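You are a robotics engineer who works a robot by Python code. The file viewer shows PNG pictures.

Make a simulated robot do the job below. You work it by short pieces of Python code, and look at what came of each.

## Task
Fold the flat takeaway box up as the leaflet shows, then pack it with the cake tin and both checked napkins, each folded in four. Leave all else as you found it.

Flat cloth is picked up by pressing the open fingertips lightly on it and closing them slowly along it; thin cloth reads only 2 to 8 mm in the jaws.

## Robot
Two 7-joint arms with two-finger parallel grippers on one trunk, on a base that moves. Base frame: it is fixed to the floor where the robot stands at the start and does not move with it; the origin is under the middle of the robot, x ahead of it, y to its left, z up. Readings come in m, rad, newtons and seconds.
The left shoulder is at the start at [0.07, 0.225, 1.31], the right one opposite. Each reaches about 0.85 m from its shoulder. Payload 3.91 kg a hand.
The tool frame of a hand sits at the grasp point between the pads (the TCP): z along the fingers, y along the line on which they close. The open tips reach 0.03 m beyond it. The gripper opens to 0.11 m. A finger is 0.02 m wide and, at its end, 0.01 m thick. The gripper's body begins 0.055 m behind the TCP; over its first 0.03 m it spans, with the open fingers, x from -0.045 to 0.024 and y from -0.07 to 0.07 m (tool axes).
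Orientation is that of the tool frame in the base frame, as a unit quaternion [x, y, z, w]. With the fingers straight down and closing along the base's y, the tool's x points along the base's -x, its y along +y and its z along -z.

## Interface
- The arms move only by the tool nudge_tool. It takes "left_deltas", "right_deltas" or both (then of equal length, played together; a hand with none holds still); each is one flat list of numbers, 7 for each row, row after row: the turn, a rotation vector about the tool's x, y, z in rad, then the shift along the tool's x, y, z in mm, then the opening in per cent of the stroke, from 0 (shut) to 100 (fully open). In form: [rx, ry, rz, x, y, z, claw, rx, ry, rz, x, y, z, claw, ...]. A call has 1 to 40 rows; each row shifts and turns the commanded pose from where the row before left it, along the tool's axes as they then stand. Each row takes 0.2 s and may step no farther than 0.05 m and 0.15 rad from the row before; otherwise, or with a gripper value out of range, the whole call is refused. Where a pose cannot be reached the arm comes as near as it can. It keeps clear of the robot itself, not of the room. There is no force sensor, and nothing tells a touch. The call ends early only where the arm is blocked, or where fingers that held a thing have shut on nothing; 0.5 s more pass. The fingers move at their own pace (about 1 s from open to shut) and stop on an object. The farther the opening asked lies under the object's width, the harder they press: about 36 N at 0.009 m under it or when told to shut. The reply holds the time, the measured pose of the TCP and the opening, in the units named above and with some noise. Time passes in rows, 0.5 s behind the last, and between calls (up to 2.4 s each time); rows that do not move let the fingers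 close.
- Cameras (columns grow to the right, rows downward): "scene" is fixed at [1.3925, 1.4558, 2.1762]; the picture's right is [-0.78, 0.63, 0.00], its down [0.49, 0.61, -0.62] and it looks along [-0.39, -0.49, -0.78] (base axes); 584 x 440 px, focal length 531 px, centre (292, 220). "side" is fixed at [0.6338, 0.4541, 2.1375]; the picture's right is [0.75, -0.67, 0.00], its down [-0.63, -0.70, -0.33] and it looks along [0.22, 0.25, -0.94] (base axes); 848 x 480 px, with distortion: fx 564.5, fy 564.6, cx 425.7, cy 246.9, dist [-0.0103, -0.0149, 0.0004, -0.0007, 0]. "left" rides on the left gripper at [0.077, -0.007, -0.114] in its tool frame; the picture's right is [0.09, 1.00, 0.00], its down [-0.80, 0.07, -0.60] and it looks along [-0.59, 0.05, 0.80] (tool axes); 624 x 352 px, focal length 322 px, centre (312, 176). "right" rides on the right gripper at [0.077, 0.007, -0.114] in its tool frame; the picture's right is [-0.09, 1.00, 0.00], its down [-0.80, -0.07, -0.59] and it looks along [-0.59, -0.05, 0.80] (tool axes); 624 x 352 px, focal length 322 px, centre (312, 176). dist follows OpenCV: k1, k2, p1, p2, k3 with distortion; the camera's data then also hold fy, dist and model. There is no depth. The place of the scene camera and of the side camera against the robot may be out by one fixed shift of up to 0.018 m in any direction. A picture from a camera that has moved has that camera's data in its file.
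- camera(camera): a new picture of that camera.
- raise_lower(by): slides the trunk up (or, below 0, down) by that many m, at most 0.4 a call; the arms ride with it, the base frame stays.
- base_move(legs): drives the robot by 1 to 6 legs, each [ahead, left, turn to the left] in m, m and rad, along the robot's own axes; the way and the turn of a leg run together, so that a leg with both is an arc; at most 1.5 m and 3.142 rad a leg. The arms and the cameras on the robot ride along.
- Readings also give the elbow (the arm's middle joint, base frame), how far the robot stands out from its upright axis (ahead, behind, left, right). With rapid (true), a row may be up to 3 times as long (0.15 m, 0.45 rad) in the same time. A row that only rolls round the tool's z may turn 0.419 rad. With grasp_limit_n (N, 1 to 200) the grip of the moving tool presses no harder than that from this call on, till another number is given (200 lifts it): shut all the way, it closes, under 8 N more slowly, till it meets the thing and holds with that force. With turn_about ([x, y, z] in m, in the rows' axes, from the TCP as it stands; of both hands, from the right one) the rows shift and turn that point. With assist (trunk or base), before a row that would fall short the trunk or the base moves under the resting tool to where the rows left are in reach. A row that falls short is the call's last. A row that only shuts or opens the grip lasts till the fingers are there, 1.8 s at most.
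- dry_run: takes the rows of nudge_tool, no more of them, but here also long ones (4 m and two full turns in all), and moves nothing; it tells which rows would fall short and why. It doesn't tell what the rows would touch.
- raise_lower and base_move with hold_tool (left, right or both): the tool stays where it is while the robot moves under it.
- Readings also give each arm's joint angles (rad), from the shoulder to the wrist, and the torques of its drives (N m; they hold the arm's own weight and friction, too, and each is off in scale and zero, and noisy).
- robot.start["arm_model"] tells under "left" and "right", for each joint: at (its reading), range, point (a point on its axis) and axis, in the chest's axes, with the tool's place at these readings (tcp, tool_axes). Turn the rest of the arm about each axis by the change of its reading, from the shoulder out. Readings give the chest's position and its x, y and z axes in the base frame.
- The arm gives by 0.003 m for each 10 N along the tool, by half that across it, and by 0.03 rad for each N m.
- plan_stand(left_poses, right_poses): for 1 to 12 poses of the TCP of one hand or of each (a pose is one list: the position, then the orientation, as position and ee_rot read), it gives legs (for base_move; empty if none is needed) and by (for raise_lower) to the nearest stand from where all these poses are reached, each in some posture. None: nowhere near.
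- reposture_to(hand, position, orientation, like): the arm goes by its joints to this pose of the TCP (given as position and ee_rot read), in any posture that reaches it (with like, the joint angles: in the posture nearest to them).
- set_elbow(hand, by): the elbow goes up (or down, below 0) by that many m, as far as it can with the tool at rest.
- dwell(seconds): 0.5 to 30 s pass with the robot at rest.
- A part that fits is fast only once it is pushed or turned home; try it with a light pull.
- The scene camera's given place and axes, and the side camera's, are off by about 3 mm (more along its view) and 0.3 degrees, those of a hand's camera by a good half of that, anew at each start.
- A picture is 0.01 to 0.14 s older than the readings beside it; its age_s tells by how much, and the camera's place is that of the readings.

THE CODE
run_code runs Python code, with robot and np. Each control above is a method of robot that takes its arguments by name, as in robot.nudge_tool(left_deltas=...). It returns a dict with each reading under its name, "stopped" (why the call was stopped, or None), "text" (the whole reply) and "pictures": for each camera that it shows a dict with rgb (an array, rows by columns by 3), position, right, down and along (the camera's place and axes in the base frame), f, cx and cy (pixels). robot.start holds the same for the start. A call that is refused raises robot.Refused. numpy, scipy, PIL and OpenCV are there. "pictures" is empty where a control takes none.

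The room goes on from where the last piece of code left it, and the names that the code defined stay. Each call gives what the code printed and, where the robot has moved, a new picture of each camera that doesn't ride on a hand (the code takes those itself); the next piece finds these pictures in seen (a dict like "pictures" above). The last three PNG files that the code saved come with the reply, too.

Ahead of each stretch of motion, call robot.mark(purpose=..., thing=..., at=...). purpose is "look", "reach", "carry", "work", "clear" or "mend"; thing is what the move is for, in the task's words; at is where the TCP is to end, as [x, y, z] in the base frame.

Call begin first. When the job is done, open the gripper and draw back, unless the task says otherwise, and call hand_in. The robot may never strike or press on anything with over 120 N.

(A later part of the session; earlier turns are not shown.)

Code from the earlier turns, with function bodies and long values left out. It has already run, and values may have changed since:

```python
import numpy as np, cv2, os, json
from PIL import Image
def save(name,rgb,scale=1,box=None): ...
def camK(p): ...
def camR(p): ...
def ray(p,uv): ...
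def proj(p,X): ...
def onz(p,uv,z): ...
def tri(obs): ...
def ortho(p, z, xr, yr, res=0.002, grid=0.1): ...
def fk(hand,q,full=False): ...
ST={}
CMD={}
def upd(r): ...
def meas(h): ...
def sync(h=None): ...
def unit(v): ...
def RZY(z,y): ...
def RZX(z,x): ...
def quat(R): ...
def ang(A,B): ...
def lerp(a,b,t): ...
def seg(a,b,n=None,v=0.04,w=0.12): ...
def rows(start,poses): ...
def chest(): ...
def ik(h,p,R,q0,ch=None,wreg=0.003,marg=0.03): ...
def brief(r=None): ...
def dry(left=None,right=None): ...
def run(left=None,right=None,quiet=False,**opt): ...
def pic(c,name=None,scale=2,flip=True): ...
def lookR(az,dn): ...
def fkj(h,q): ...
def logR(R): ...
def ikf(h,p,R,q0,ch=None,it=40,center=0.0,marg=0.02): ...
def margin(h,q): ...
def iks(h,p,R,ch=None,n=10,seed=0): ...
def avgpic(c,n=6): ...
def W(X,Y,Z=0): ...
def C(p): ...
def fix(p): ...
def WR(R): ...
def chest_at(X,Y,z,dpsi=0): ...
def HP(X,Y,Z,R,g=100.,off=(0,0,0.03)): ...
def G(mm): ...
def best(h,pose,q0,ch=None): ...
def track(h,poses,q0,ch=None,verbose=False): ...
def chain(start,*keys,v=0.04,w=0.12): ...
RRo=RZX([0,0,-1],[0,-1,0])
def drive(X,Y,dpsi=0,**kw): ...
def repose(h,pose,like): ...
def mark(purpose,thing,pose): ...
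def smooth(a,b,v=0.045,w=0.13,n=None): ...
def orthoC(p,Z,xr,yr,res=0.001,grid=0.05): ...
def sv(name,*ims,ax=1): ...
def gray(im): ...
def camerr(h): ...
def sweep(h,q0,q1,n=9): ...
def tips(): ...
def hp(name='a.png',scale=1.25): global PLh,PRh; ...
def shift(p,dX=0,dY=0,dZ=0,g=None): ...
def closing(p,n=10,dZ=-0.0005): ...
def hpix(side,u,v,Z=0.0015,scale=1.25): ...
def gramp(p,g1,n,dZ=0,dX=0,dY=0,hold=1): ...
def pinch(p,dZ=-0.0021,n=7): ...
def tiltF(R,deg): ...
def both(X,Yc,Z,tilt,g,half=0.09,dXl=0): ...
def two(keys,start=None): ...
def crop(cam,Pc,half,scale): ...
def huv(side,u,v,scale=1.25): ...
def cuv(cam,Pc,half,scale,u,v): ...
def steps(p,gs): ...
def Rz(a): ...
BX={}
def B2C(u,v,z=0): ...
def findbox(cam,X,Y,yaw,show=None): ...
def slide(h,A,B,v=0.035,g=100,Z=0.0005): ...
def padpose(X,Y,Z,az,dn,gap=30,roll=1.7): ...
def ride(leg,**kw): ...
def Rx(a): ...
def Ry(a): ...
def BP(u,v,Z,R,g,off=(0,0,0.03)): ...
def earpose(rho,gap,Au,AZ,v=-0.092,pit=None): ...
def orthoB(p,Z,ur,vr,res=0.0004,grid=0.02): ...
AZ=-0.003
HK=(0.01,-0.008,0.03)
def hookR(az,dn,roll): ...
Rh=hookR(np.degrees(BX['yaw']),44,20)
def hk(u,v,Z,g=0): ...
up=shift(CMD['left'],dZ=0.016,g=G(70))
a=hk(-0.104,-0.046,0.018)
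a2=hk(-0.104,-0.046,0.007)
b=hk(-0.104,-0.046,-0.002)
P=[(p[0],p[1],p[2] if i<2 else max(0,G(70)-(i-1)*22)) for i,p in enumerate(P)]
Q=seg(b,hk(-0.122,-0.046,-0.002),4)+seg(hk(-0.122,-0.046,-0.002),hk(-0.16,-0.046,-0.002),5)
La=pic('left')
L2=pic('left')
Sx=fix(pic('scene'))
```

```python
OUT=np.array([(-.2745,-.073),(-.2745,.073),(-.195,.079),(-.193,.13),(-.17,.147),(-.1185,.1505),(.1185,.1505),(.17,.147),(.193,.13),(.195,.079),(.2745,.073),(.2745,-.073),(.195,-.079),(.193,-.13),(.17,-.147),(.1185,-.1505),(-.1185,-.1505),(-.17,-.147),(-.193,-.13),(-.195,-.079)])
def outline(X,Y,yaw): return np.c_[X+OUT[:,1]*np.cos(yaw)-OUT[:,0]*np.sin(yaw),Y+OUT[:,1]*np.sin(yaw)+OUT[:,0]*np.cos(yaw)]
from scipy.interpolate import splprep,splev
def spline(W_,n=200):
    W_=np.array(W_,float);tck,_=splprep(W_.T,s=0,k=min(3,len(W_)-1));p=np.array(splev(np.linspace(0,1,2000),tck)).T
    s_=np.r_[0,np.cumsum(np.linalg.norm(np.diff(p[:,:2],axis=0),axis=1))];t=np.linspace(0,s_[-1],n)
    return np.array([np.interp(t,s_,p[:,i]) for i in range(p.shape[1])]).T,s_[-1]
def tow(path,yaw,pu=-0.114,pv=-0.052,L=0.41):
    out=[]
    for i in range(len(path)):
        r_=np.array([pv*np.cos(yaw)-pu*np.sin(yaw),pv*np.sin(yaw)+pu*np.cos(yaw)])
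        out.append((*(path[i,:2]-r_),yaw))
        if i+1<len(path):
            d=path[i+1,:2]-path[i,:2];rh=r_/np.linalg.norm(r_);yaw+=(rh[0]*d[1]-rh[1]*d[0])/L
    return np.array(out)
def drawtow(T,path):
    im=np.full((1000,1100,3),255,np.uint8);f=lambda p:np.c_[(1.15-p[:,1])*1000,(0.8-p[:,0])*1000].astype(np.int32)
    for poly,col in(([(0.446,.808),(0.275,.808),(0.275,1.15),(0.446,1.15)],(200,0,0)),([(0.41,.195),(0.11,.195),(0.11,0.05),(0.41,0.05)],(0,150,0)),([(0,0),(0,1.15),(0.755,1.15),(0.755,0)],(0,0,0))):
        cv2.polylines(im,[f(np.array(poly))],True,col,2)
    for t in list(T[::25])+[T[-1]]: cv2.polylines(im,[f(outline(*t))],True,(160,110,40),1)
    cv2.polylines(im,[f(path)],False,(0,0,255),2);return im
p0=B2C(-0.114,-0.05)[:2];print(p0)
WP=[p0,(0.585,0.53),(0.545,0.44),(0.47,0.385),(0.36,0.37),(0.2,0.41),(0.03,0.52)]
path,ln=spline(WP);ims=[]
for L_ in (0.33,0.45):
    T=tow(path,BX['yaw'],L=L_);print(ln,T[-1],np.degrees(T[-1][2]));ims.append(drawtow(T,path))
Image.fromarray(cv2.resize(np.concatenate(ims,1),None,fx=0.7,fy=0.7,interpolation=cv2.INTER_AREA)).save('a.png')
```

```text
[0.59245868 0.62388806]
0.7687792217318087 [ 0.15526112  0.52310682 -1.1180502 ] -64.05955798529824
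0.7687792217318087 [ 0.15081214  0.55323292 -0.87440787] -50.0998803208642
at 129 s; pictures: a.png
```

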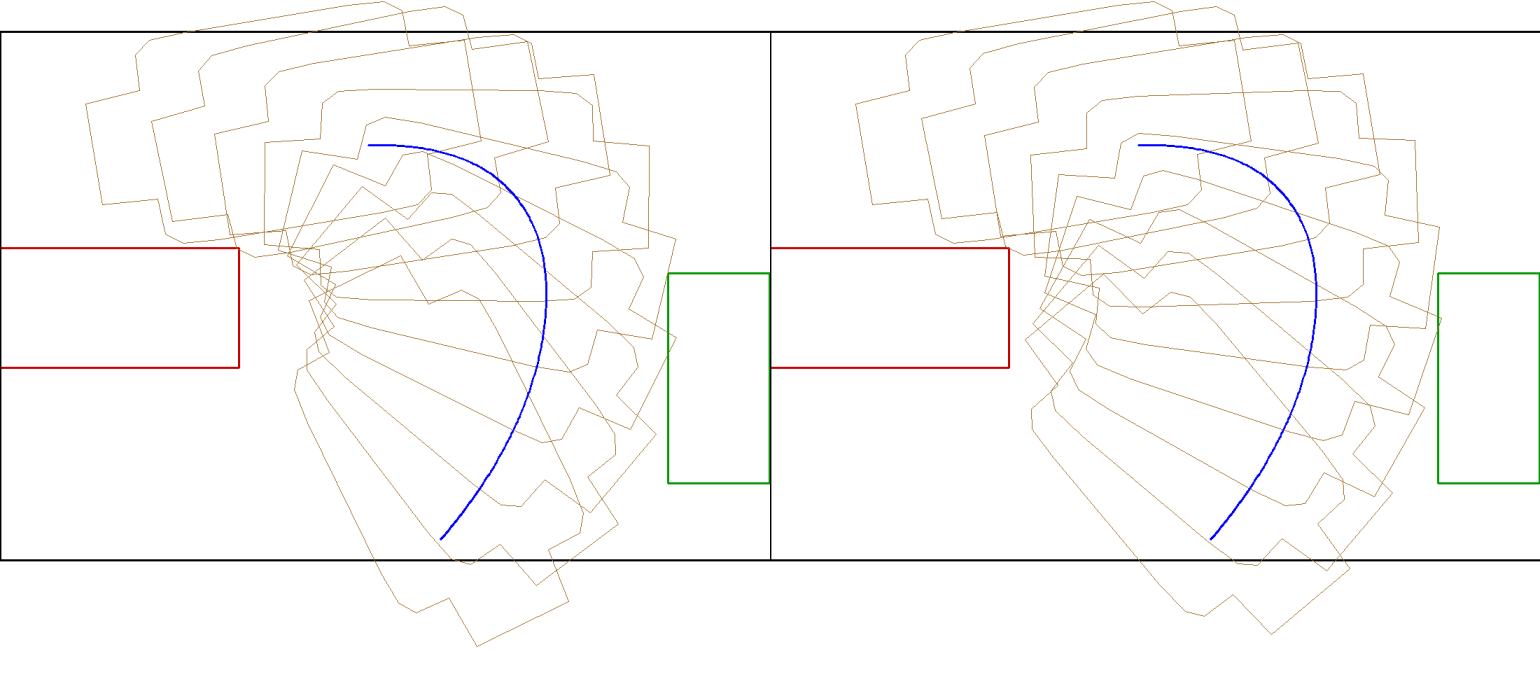

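```python
cur=C(CMD['left'][0]+CMD['left'][1]@np.array(HK));print(cur)
WP=[(cur[0],cur[1],7.4,44,20),(0.592,0.52,-7,41,19),(0.562,0.447,-13,43,19),(0.49,0.407,-15,50,20),(0.37,0.403,-15,58,20),(0.2,0.44,-15,68,20),(0.012,0.53,-15,74,20)]
path,ln=spline(WP,400)
def towposes(s0,s1,v=0.022):
    n=int(np.ceil(1.2*(s1-s0)/v))+1;t=(np.arange(n)+0.5)/n;wt=np.minimum(1,np.minimum(t,1-t)/0.17);cc=np.cumsum(wt)/wt.sum()
    out=[]
    for k in s0+(s1-s0)*cc:
        x=np.array([np.interp(k,np.linspace(0,ln,len(path)),path[:,i]) for i in range(5)])
        out.append(HP(x[0],x[1],-0.003,hookR(*x[2:]),0,HK))
    return out
A=towposes(0,0.19);B=towposes(0.19,0.45,0.03);Cc=towposes(0.45,ln,0.035)
print(ln,len(A),len(B),len(Cc),dry(left=A+B+Cc))
print(track('left',A+B+Cc,ST['left_joint angles'])[0])
print([round(min(C(p[0]+p[1]@np.array(k))[2] for k in[(0.024,-0.07,-0.055),(0.097,-0.02,-0.114)]),3) for p in A[::2]])
```

```text
[ 0.59359172  0.61937639 -0.002     ]
0.7833626780401397 12 12 13 every row is in reach
margin 0.02 at 2 [1.14, -0.03, -1.2, 0.05, -0.16, -0.4, 0.96] err 0.0017 elbow>0.15
[np.float64(0.022), np.float64(0.02), np.float64(0.019), np.float64(0.02), np.float64(0.02), np.float64(0.021)]
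at 129 s; pictures: scene, side
```

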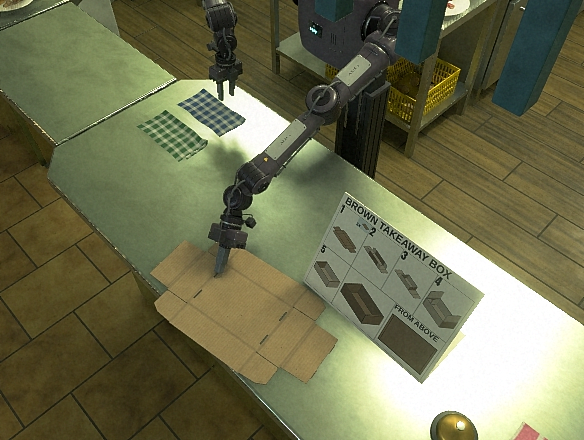

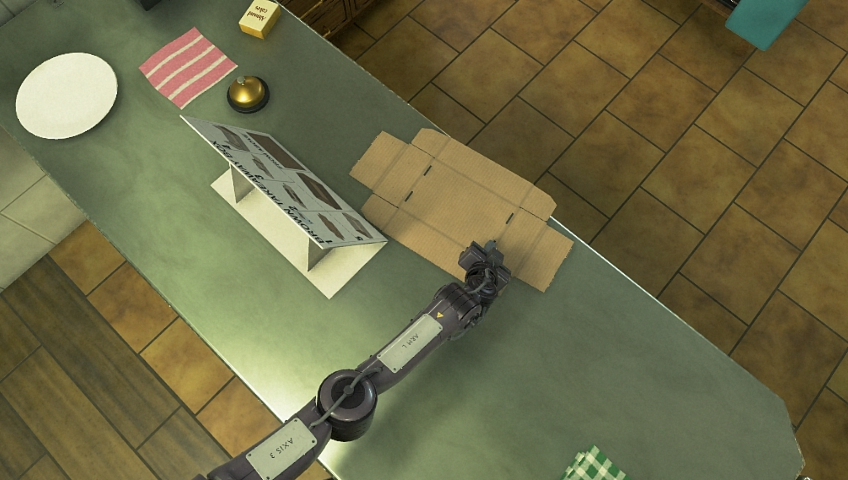

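```python
WP=[(cur[0],cur[1],7.4,44,20),(0.592,0.58,-1,42,19),(0.588,0.52,-9,41,19),(0.558,0.447,-14,43,19),(0.49,0.407,-15,50,20),(0.37,0.403,-15,58,20),(0.2,0.44,-15,68,20),(0.012,0.53,-15,74,20)]
path,ln=spline(WP,400)
A=towposes(0,0.19)
mark('carry','takeaway box',W(0.012,0.53,0.03))
r=run(left=A);tips()
L2=pic('left','a.png',2)
Sx=fix(pic('scene'));T=tow(path[:int(400*0.19/ln)],BX['yaw']);print(T[-1]);findbox(Sx,*T[-1])
sv('b.png',orthoC(Sx,0.002,(0.0,0.82),(0.1,1.2),0.001,0.05))
```

```text
left [0.9978 0.4914 0.9106] err [1.9 1.3 4.6] ang 0.011 gap 0.0 q [1.14, 0.159, -1.545, 0.757, -0.335, -0.623, 1.326] tq [11.02, -4.02, 3.85, 2.0, -0.2, 0.67, 0.0]
right [0.6318 0.1412 1.0004] err [-0.5 -1.  -0.1] ang 0.002 gap 0.0372 q [1.677, 1.15, -1.848, 2.293, -1.363, -0.182, 1.127] tq [12.69, -1.68, 8.1, 0.26, -0.21, -0.31, -0.15]
t 131.5 base [0.2451, 0.3456, 0.093] chest z 1.304 out [0.79, 0.26, 0.32, 0.56]
left tipC [562.7 443.8  11.3] cmd [560.5 442.6   6.5] rot err [-0.002 -0.008  0.008] gap 0.0
right tipC [145.6 128.3  90.6] cmd [146.2 129.2  90.7] rot err [ 0.001 -0.002 -0.001] gap 0.0372
[0.58539618 0.5619597  0.17196588]
box 0.5929 0.5672 yaw deg 11.41
at 132 s; pictures: scene, side, a.png, b.png
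```

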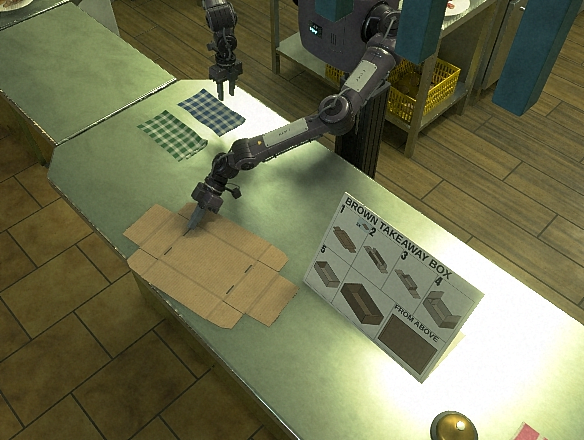

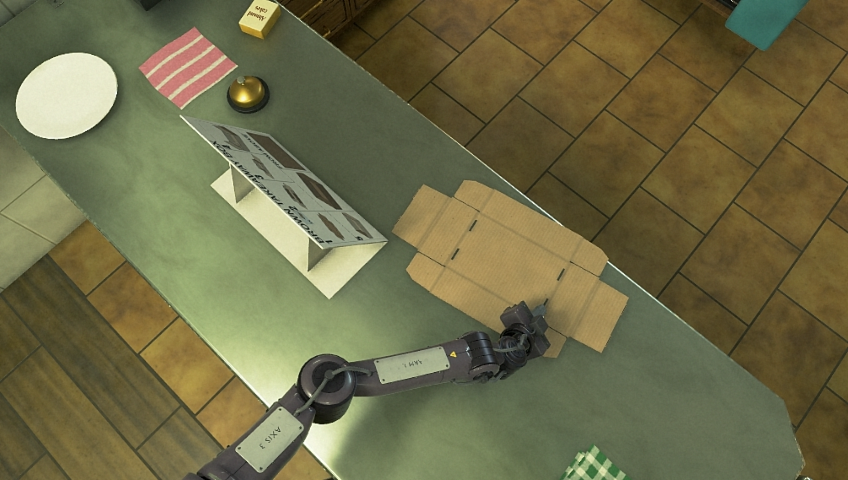

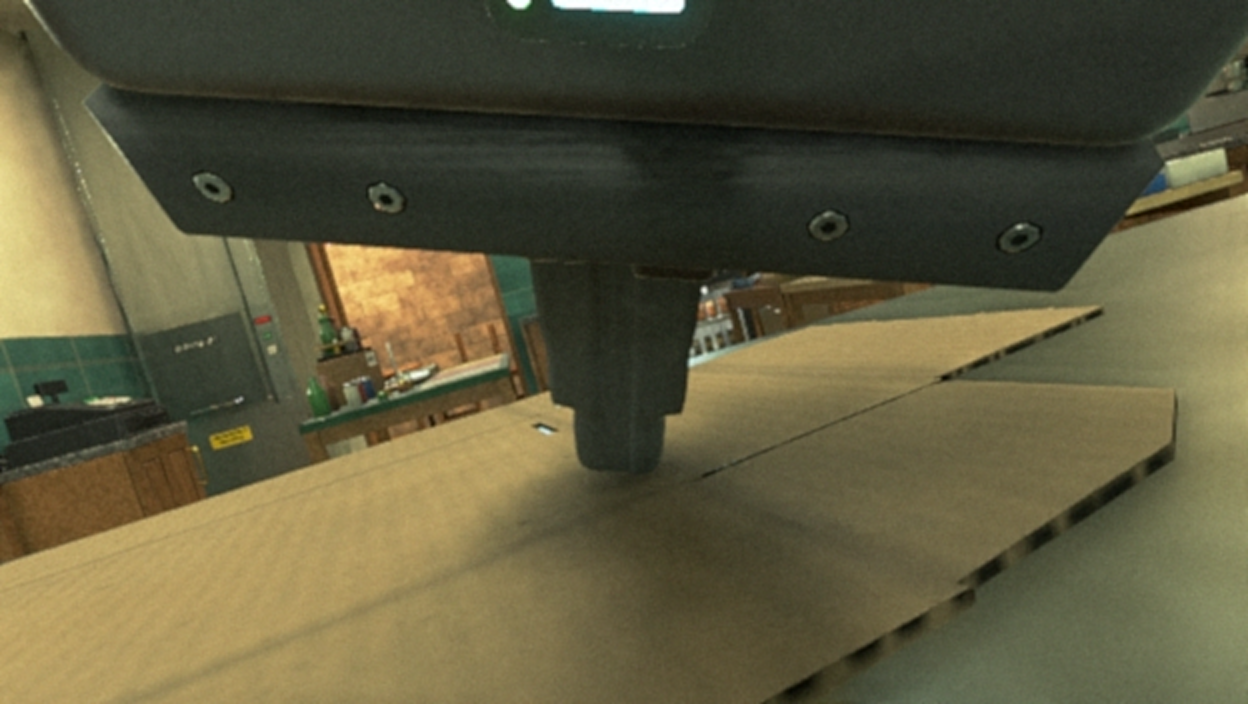

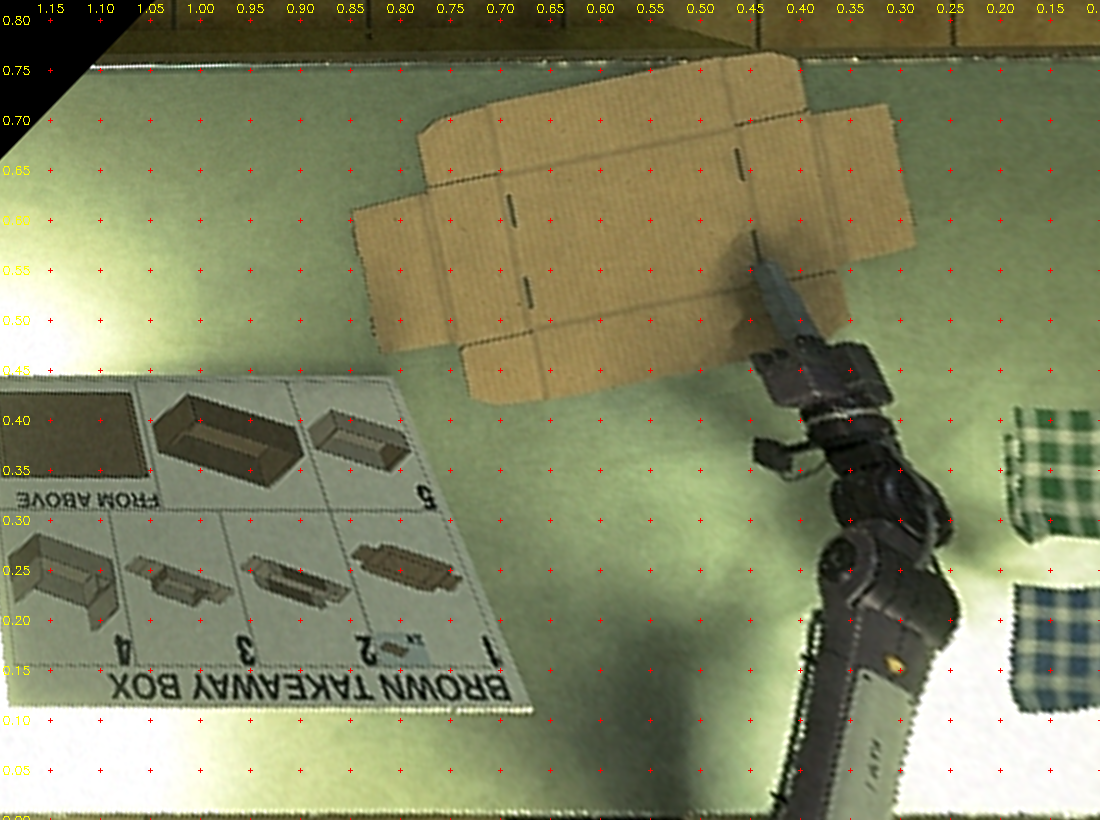

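```python
B=towposes(0.19,0.33,0.022)
r=run(left=B,quiet=True);tips()
L2=pic('left','a.png',2)
Sx=fix(pic('scene'));T=tow(path[int(400*0.19/ln):int(400*0.33/ln)],BX['yaw']);print(T[-1]);findbox(Sx,*T[-1])
sv('b.png',orthoC(Sx,0.002,(0.0,0.82),(0.1,1.2),0.001,0.05))
```

```text
left tipC [433.7 403.4  10. ] cmd [432.  405.6   5.2] rot err [-0.003 -0.012  0.001] gap 0.0
right tipC [145.7 128.   90.5] cmd [146.2 129.2  90.7] rot err [0.001 0.001 0.   ] gap 0.0372
[ 0.48388242  0.51256888 -0.0679307 ]
box 0.5188 0.5106 yaw deg -4.21
at 134 s; pictures: scene, side, a.png, b.png
```

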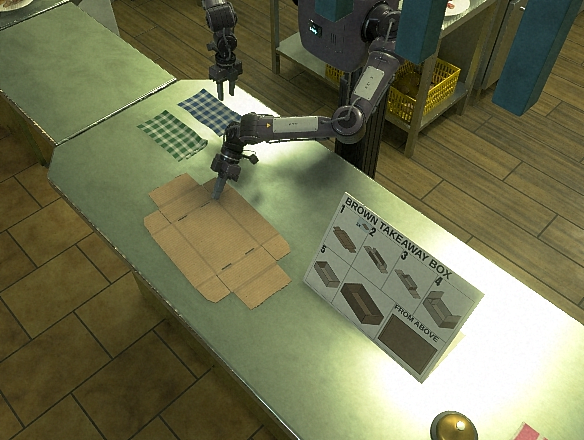

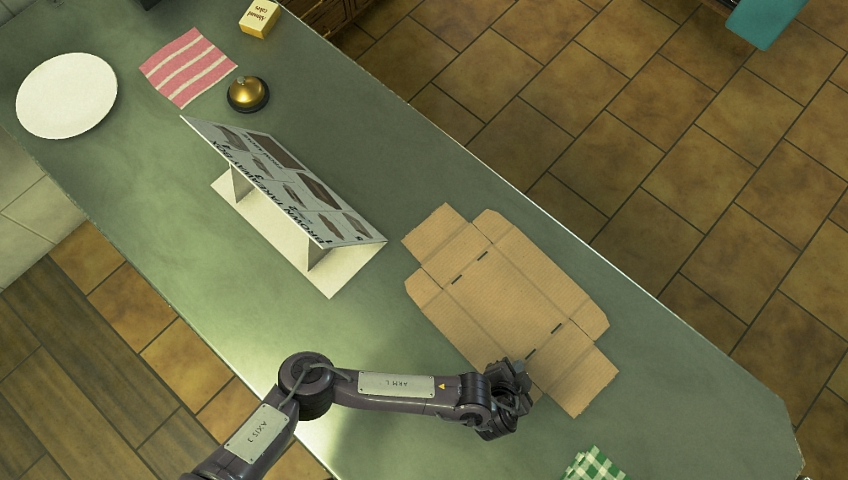

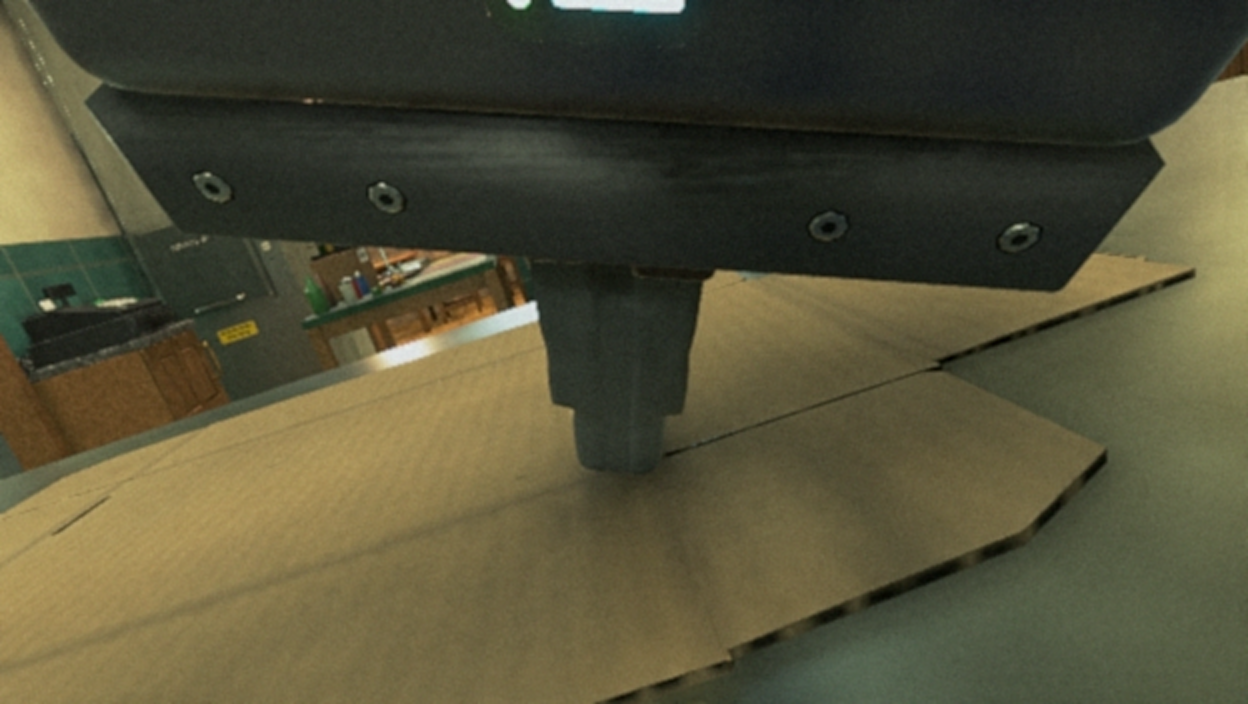

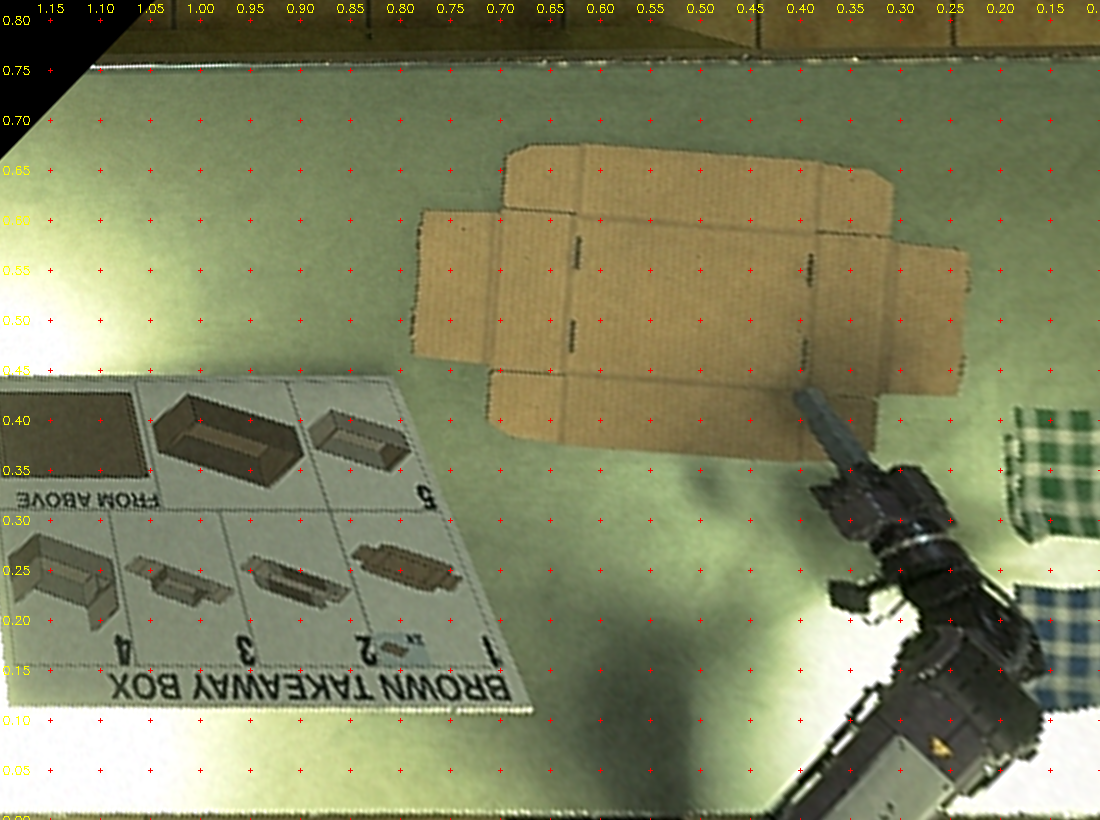

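```python
def relB(p):
    c=C(p);d=Rz(-BX['yaw'])@np.array([c[0]-BX['X'],c[1]-BX['Y'],c[2]]);return np.array([d[1],d[0],d[2]])
p,R=meas('left');print('hook u,v,z',relB(p+R@np.array(HK)).round(4))
cur=C(CMD['left'][0]+CMD['left'][1]@np.array(HK))
WP=[(cur[0],cur[1],-15,54.5,20),(0.33,0.402,-15,60,20),(0.18,0.43,-15,68,20),(0.012,0.49,-15,74,20)]
path,ln=spline(WP,400)
T=tow(path,BX['yaw'],pu=-0.117,pv=-0.08,L=0.38);print(T[-1],np.degrees(T[-1][2]),max(outline(*t)[:,1].max() for t in T),min(outline(*t)[:,1].min() for t in T))
B=towposes(0,0.17,0.025);print(dry(left=B+towposes(0.17,ln,0.035)))
r=run(left=B,quiet=True);tips()
L2=pic('left','a.png',2)
Sx=fix(pic('scene'));findbox(Sx,*T[int(400*0.17/ln)])
p,R=meas('left');print('hook u,v,z',relB(p+R@np.array(HK)).round(4))
sv('b.png',orthoC(Sx,0.002,(0.0,0.82),(0.1,1.2),0.001,0.05))
```

```text
hook u,v,z [-0.1171 -0.0859  0.0017]
[ 0.15187236  0.51290684 -0.80872399] -46.33647122724635 0.7922667415386038 0.2073060572948785
every row is in reach
left tipC [264.4 412.8   8.6] cmd [263.7 415.2   3.8] rot err [-0.001 -0.012 -0.001] gap 0.0
right tipC [145.8 128.   90.7] cmd [146.2 129.2  90.7] rot err [ 0.001 -0.002 -0.001] gap 0.0372
box 0.3901 0.4764 yaw deg -24.11
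hook u,v,z [-0.1167 -0.0966  0.0017]
at 136 s; pictures: scene, side, a.png, b.png
```

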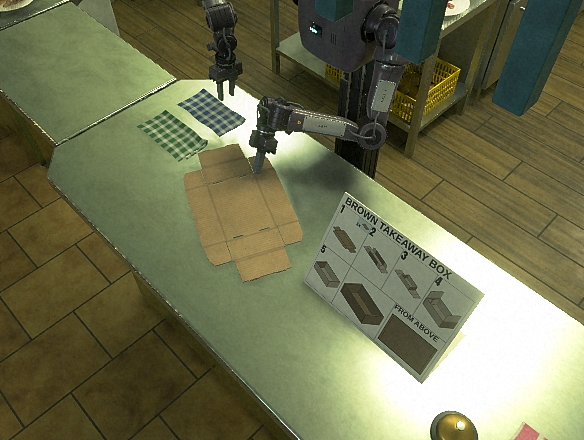

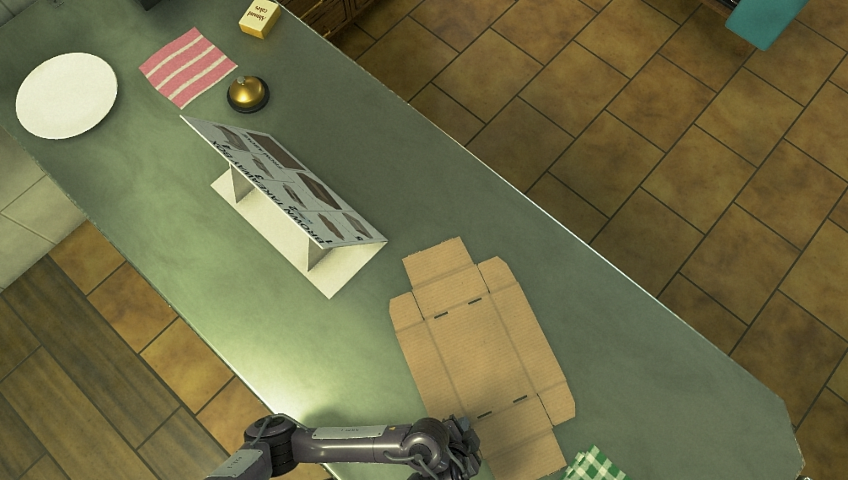

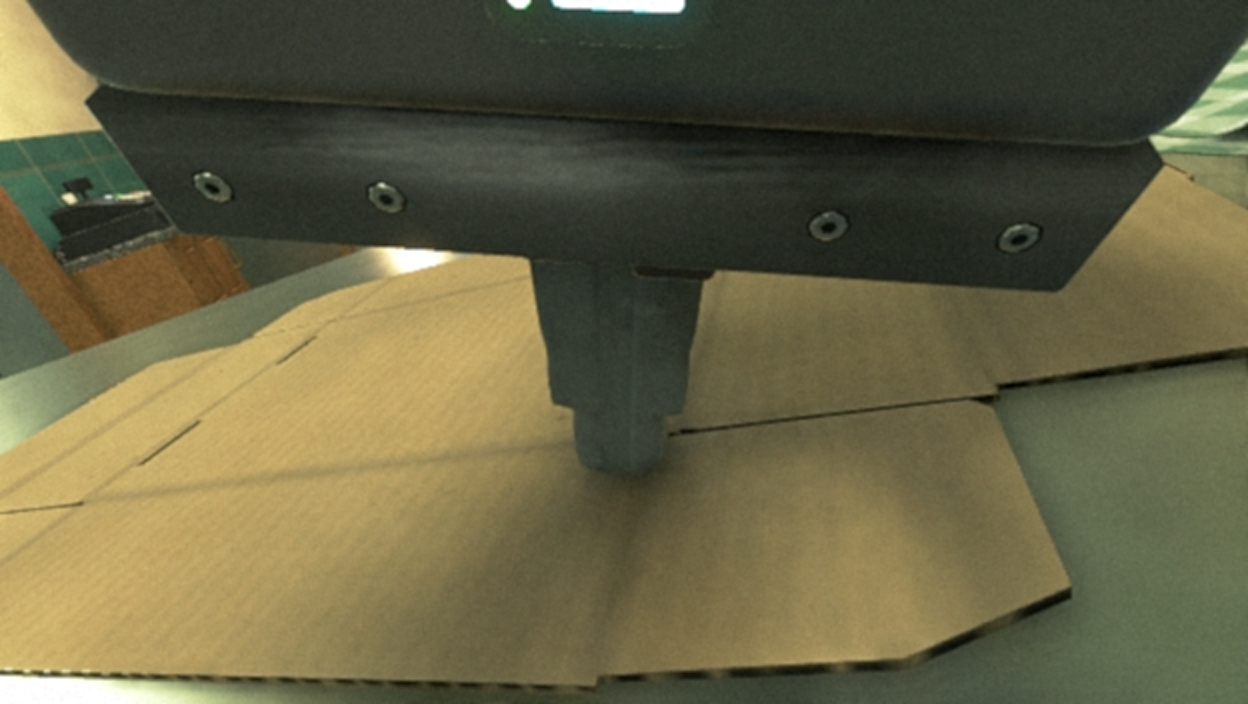

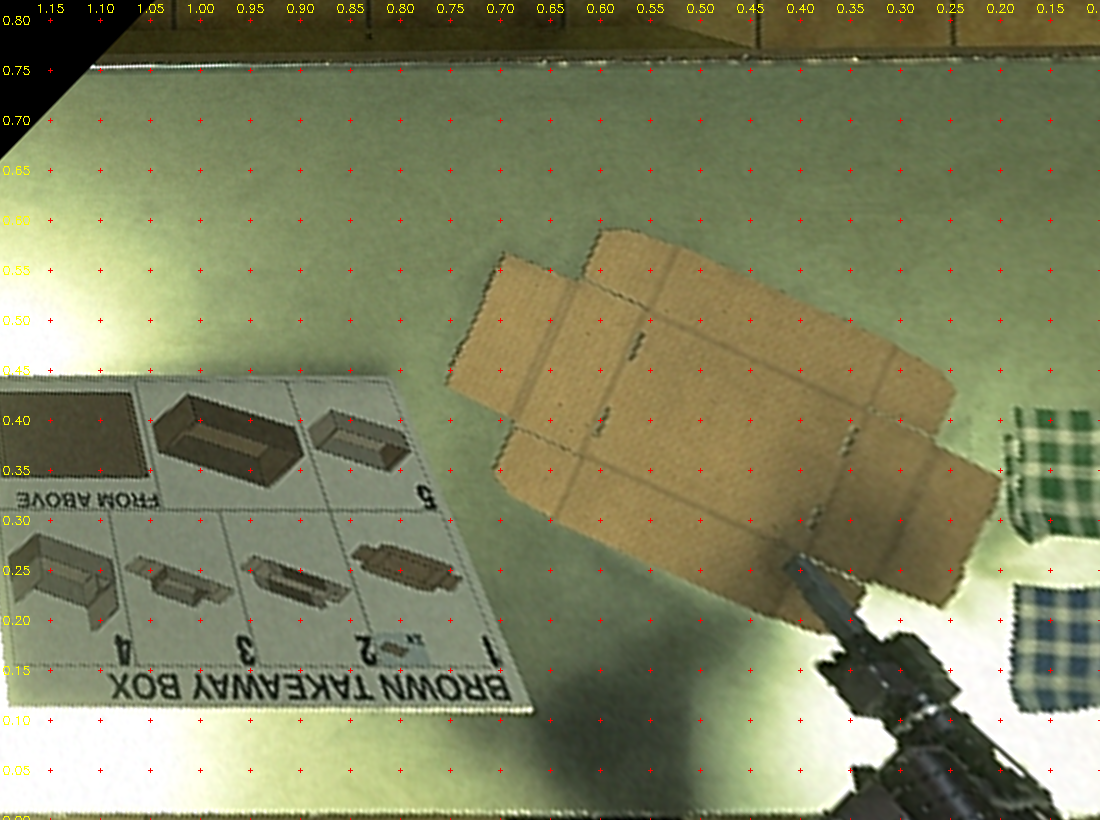

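```python
cur=C(CMD['left'][0]+CMD['left'][1]@np.array(HK))
WP=[(cur[0],cur[1],-15,64.5,20),(0.19,0.432,-15,68,20),(0.10,0.455,-15,71,20),(0.012,0.472,-15,74,20)]
path,ln=spline(WP,400)
T=tow(path,BX['yaw'],pu=-0.117,pv=-0.10,L=0.38);print(T[-1],np.degrees(T[-1][2]),max(outline(*t)[:,1].max() for t in T),min(outline(*t)[:,1].min() for t in T))
B=towposes(0,ln,0.028)
B=[shift(p,dZ=0.0015*np.clip((i-len(B)+5)/4,0,1)) for i,p in enumerate(B)]
print(dry(left=B))
r=run(left=B);tips()
L2=pic('left','a.png',2)
Sx=fix(pic('scene'));findbox(Sx,*T[-1])
p,R=meas('left');print('hook u,v,z',relB(p+R@np.array(HK)).round(4))
sv('b.png',orthoC(Sx,0.002,(-0.25,0.55),(0.0,1.0),0.001,0.05))
```

```text
[ 0.16466053  0.49158984 -0.7359541 ] -42.167063919341736 0.7581514940533555 0.19728621418444175
every row is in reach
left [0.4704 0.4652 0.9145] err [ 0.1 -2.4  3.6] ang 0.009 gap 0.0 q [-0.29, 0.414, -0.744, 2.318, -1.11, -1.969, 1.587] tq [-1.39, -0.68, 0.53, 3.15, 0.32, 0.34, 0.01]
right [0.632  0.1409 1.0002] err [-0.3 -1.3 -0.3] ang 0.002 gap 0.0372 q [1.676, 1.147, -1.85, 2.286, -1.361, -0.182, 1.124] tq [12.35, -2.26, 8.37, 0.15, -0.12, -0.34, -0.1]
t 138.9 base [0.2451, 0.3456, 0.093] chest z 1.3043 out [0.41, 0.26, 0.41, 0.56]
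left tipC [ 23.1 473.4   7.5] cmd [ 23.  475.9   3.8] rot err [-0.004 -0.008  0.002] gap 0.0
right tipC [145.7 128.   90.4] cmd [146.2 129.2  90.7] rot err [0.001 0.001 0.   ] gap 0.0372
box 0.1707 0.4829 yaw deg -43.45
hook u,v,z [-0.1188 -0.1059  0.0021]
at 139 s; pictures: scene, side, a.png, b.png
```

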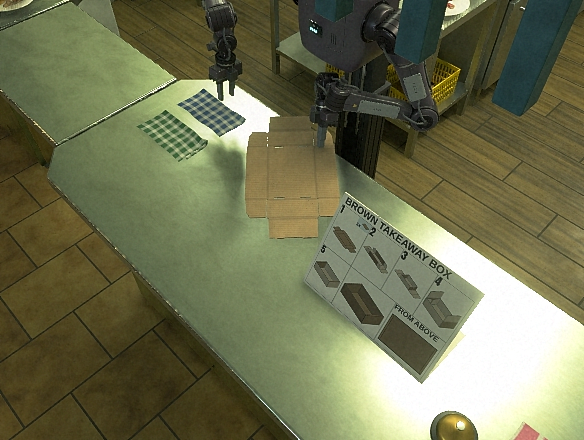

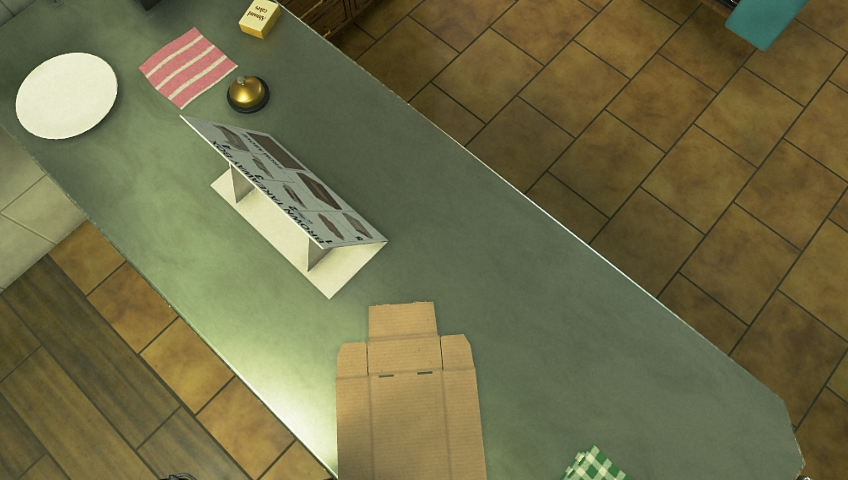

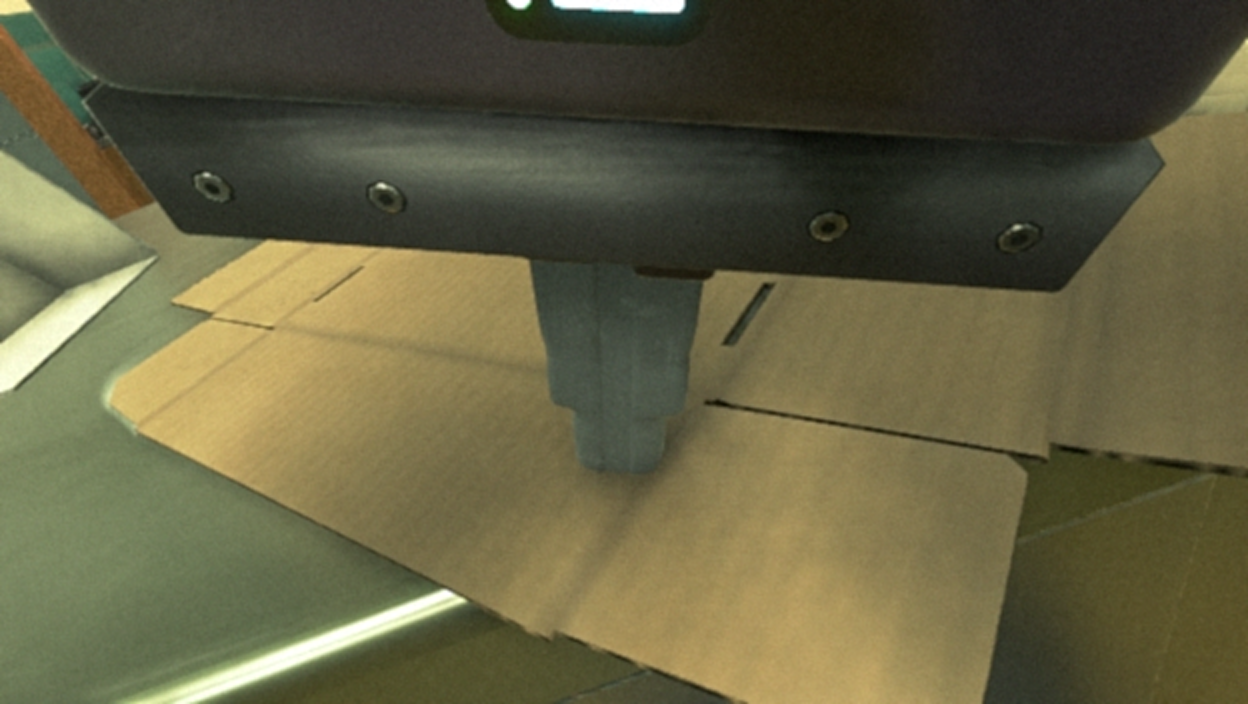

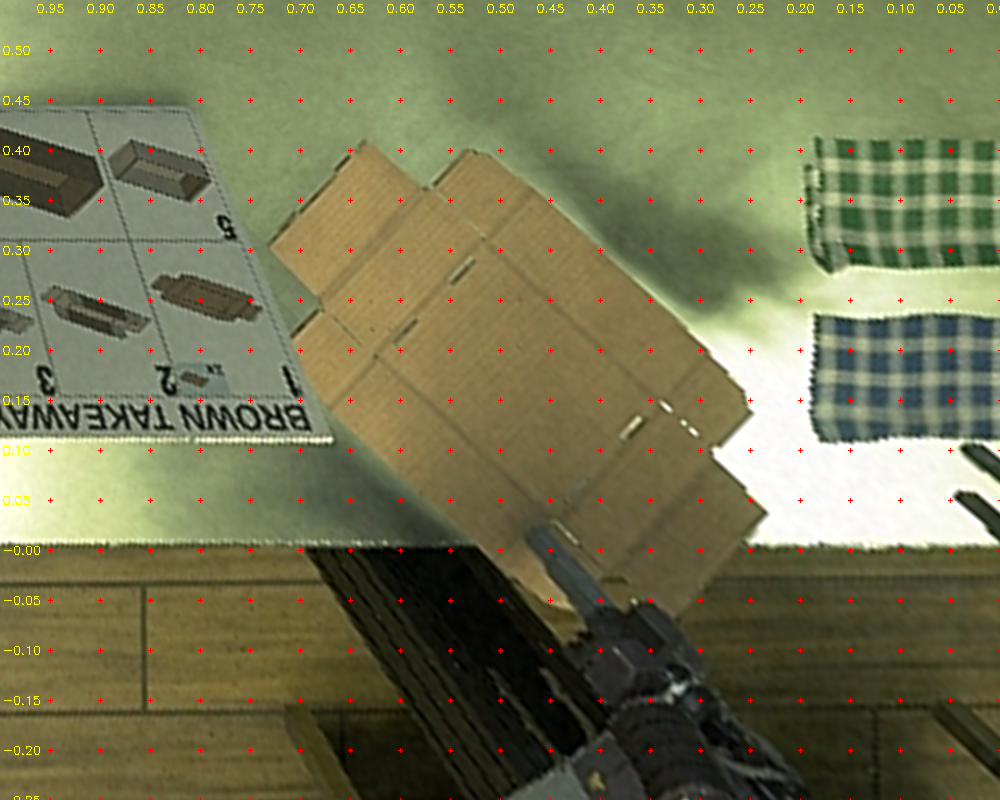

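```python
sv('a.png',orthoC(L2,0.0,(-0.07,0.09),(0.40,0.66),0.00025,0.02))
def RZ(deg): return Rz(np.radians(deg))
def wallpose(sgn,u,s_,Z,lam,gap,camu):
    "outer finger's pad tip at s_ outside the long crease on side sgn(v); hand leans outward by lam; camera toward camu*u"
    l=np.radians(lam);z=np.array([-sgn*np.sin(l),0,-np.cos(l)]);R=RZX(z,[0,camu,0])
    oy=np.sign(R[0,1]*sgn)   # tool y sign of the outer finger
    return BP(u,sgn*(0.078+s_),Z,R,G(gap),(0,oy*gap/2000,0.03))
def arc(sgn,u,th,lam,gap,camu,r=0.061):
    t=np.radians(th);return wallpose(sgn,u,r*np.cos(t)+0.003*np.sin(t),0.003+r*np.sin(t)-0.003*np.cos(t),lam,gap,camu)
def leanY(R,deg): return Rx(np.radians(deg))@R      # + : top leans to -Y
BX0=dict(BX);BX.update(X=BX0['X']-0.011)
for bX,bY,cz in((-0.40,0.47,1.305),(-0.36,0.47,1.305),(-0.38,0.52,1.305),(-0.38,0.47,1.40)):
    ch=chest_at(bX,bY,cz)
    S_=[arc(-1,-0.113,th,np.interp(th,[-20,25,115],[52,52,22]),50,1) for th in range(-20,116,9)]
    gr=wallpose(-1,-0.09,0.01,0.03,0,20,1)
    for m,q in iks('left',S_[0][0],S_[0][1],ch,n=14)[:3]:
        print(bX,bY,cz,m,q,track('left',S_+seg(S_[-1],gr),q,ch)[0])
    c=B2C(0.04,-0.01);hp_=HP(c[0],c[1],0,leanY(RRo,30),0)
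    print('   holder',[(float(m),q.tolist()) for m,q in iks('right',hp_[0],hp_[1],ch)[:2]])
BX.update(BX0)
```

```text
-0.4 0.47 1.305 0.41 [ 0.44  0.93 -1.45  2.11  0.15 -0.57 -0.78] margin 0.17 at 17 [1.39, 0.31, -1.65, 1.67, -1.29, -0.29, 0.57] err 0.0000 elbow>0.24
-0.4 0.47 1.305 0.41 [-0.38  0.46 -0.47  2.1  -0.29 -0.6  -1.32] margin 0.08 at 11 [0.37, 0.36, -0.66, 2.04, -1.38, -1.04, -0.07] err 0.0000 elbow>0.14
-0.4 0.47 1.305 0.02 [ 2.95  2.45  2.43  2.11 -0.14 -0.57 -1.13] margin 0.02 at 0 [2.95, 2.45, 2.43, 2.11, -0.13, -0.57, -1.13] err 0.1612 elbow>0.17
   holder [(0.51, [1.28, 0.19, -1.64, 0.92, -0.95, 0.24, 0.74]), (0.21, [0.73, -0.18, 0.01, 0.76, -1.26, -1.18, -0.22])]
-0.36 0.47 1.305 0.34 [ 0.32  0.96 -1.45  2.18  0.29 -0.58 -0.93] margin 0.12 at 13 [0.95, 0.49, -1.26, 2.05, -1.34, -0.77, 0.49] err 0.0000 elbow>0.21
-0.36 0.47 1.305 0.33 [-0.47  0.56 -0.55  2.18 -0.14 -0.56 -1.37] margin 0.04 at 19 [0.06, -0.15, -0.49, 1.83, -0.26, -1.97, -1.59] err 0.0000 elbow>0.13
-0.36 0.47 1.305 0.04 [ 2.93  2.34  2.28  2.18  0.06 -0.56 -1.17] margin 0.02 at 6 [2.95, 2.36, 2.39, 2.34, -0.14, -0.78, -1.04] err 0.1395 elbow>0.17
   holder [(0.53, [1.24, 0.31, -1.61, 1.18, -0.94, 0.12, 0.82]), (0.09, [0.56, -0.31, 0.2, 1.01, -1.37, -1.41, -0.21])]
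-0.38 0.52 1.305 0.43 [ 0.4   0.78 -1.48  2.08  0.26 -0.68 -0.91] margin 0.10 at 11 [0.42, 0.25, -0.79, 2.0, -1.37, -1.15, 0.02] err 0.0000 elbow>0.16
-0.38 0.52 1.305 0.42 [-0.29  0.47 -0.73  2.09 -0.03 -0.65 -1.4 ] margin 0.07 at 19 [0.18, -0.22, -0.55, 1.65, -0.25, -1.94, -1.51] err 0.0000 elbow>0.13
   holder [(0.51, [1.26, 0.38, -1.62, 1.14, -0.95, 0.2, 0.74]), (0.02, [0.57, -0.38, 0.46, 1.06, -1.18, -1.61, -0.59])]
-0.38 0.47 1.4 0.68 [ 0.26  0.79 -1.44  1.83  0.29 -0.38 -0.94] margin 0.06 at 17 [0.71, 0.25, -1.09, 1.5, -1.41, -0.87, 0.12] err 0.0000 elbow>0.27
-0.38 0.47 1.4 0.68 [-0.39  0.43 -0.55  1.83 -0.16 -0.36 -1.46] margin 0.24 at 19 [0.11, -0.16, -0.35, 1.51, -0.8, -1.72, -1.17] err 0.0000 elbow>0.22
-0.38 0.47 1.4 0.02 [ 2.95  2.51  2.3   1.84  0.02 -0.35 -1.25] margin 0.02 at 0 [2.95, 2.51, 2.3, 1.84, 0.02, -0.35, -1.25] err 0.1507 elbow>0.27
   holder [(0.49, [1.08, 0.09, -1.6, 0.69, -0.88, 0.2, 0.55]), (0.27, [0.65, -0.13, -0.15, 0.63, -0.97, -0.95, -0.48])]
at 139 s; pictures: a.png
```

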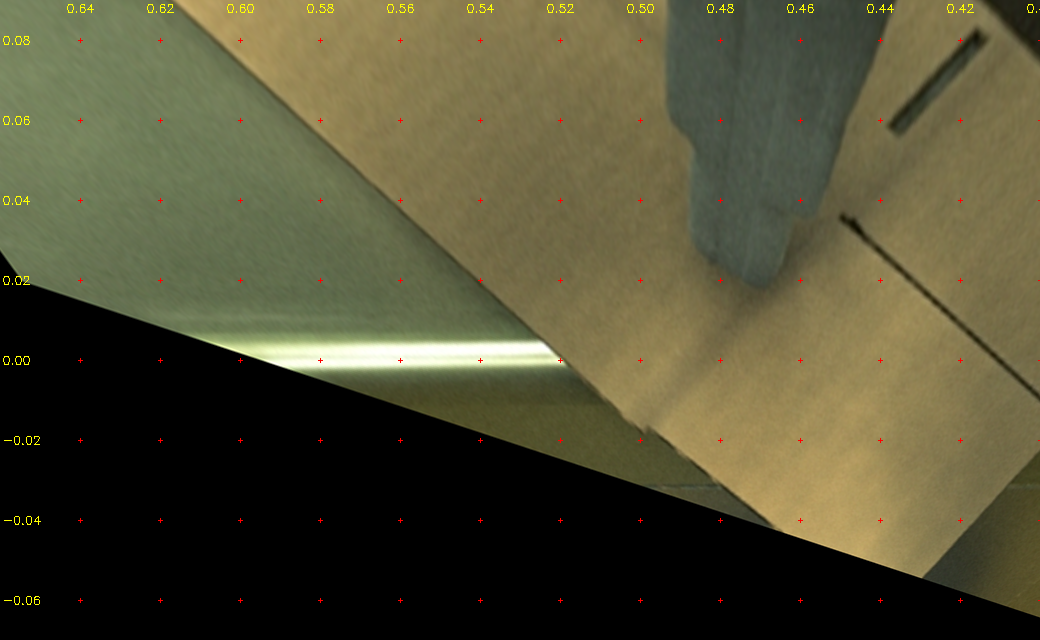

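```python
a=shift(CMD['left'],dX=-0.014,dY=0.002,dZ=0.001);up=shift(a,dZ=0.035)
up=(up[0],WR(hookR(-25,72,10)),0.)
P=seg(CMD['left'],a,3)+[shift(a,dZ=0.003)]+seg(shift(a,dZ=0.003),up,3)
print(dry(left=P))
mark('carry','takeaway box',a)
r=run(left=P[:4],quiet=True)
mark('clear','takeaway box',up)
r=run(left=P[4:],quiet=True)
mark('reach','takeaway box',W(-0.05,0.53,0.01))
r=drive(-0.38,0.49);brief(r)
Sx=fix(avgpic('scene',3));findbox(Sx,0.157,0.483,np.radians(-44))
sv('b.png',orthoC(Sx,0.003,(-0.25,0.55),(0.0,1.0),0.001,0.05))
hp()
```

```text
left hand would fall short: row 5, 6, 7 (row 5: the arm would meet the robot's body; short by 0.011 m and 0.087 rad; the last pose is in reach with the trunk moved by 0.05 m; with assist the robot looks for a place from which the rows are in reach)
base C [-0.3786  0.4934] dpsi 0.0028 None
left [0.2885 0.5745 0.9125] err [0. 0. 0.] ang 0.000 gap 0.0 q [-0.307, 0.442, -0.768, 2.332, -1.112, -1.972, 1.623] tq [0.85, -1.79, 1.22, 5.22, 0.27, -0.32, 0.03]
right [0.4643 0.2495 1.0006] err [0. 0. 0.] ang 0.000 gap 0.0372 q [1.677, 1.145, -1.848, 2.285, -1.361, -0.18, 1.124] tq [12.05, -2.21, 7.96, -0.25, -0.04, -0.25, -0.21]
t 142.3 base [0.0786, 0.4556, 0.097] chest z 1.3043 out [0.41, 0.26, 0.42, 0.56]
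box 0.1035 0.491 yaw deg -47.33
at 142 s; pictures: scene, side, b.png, a.png
```

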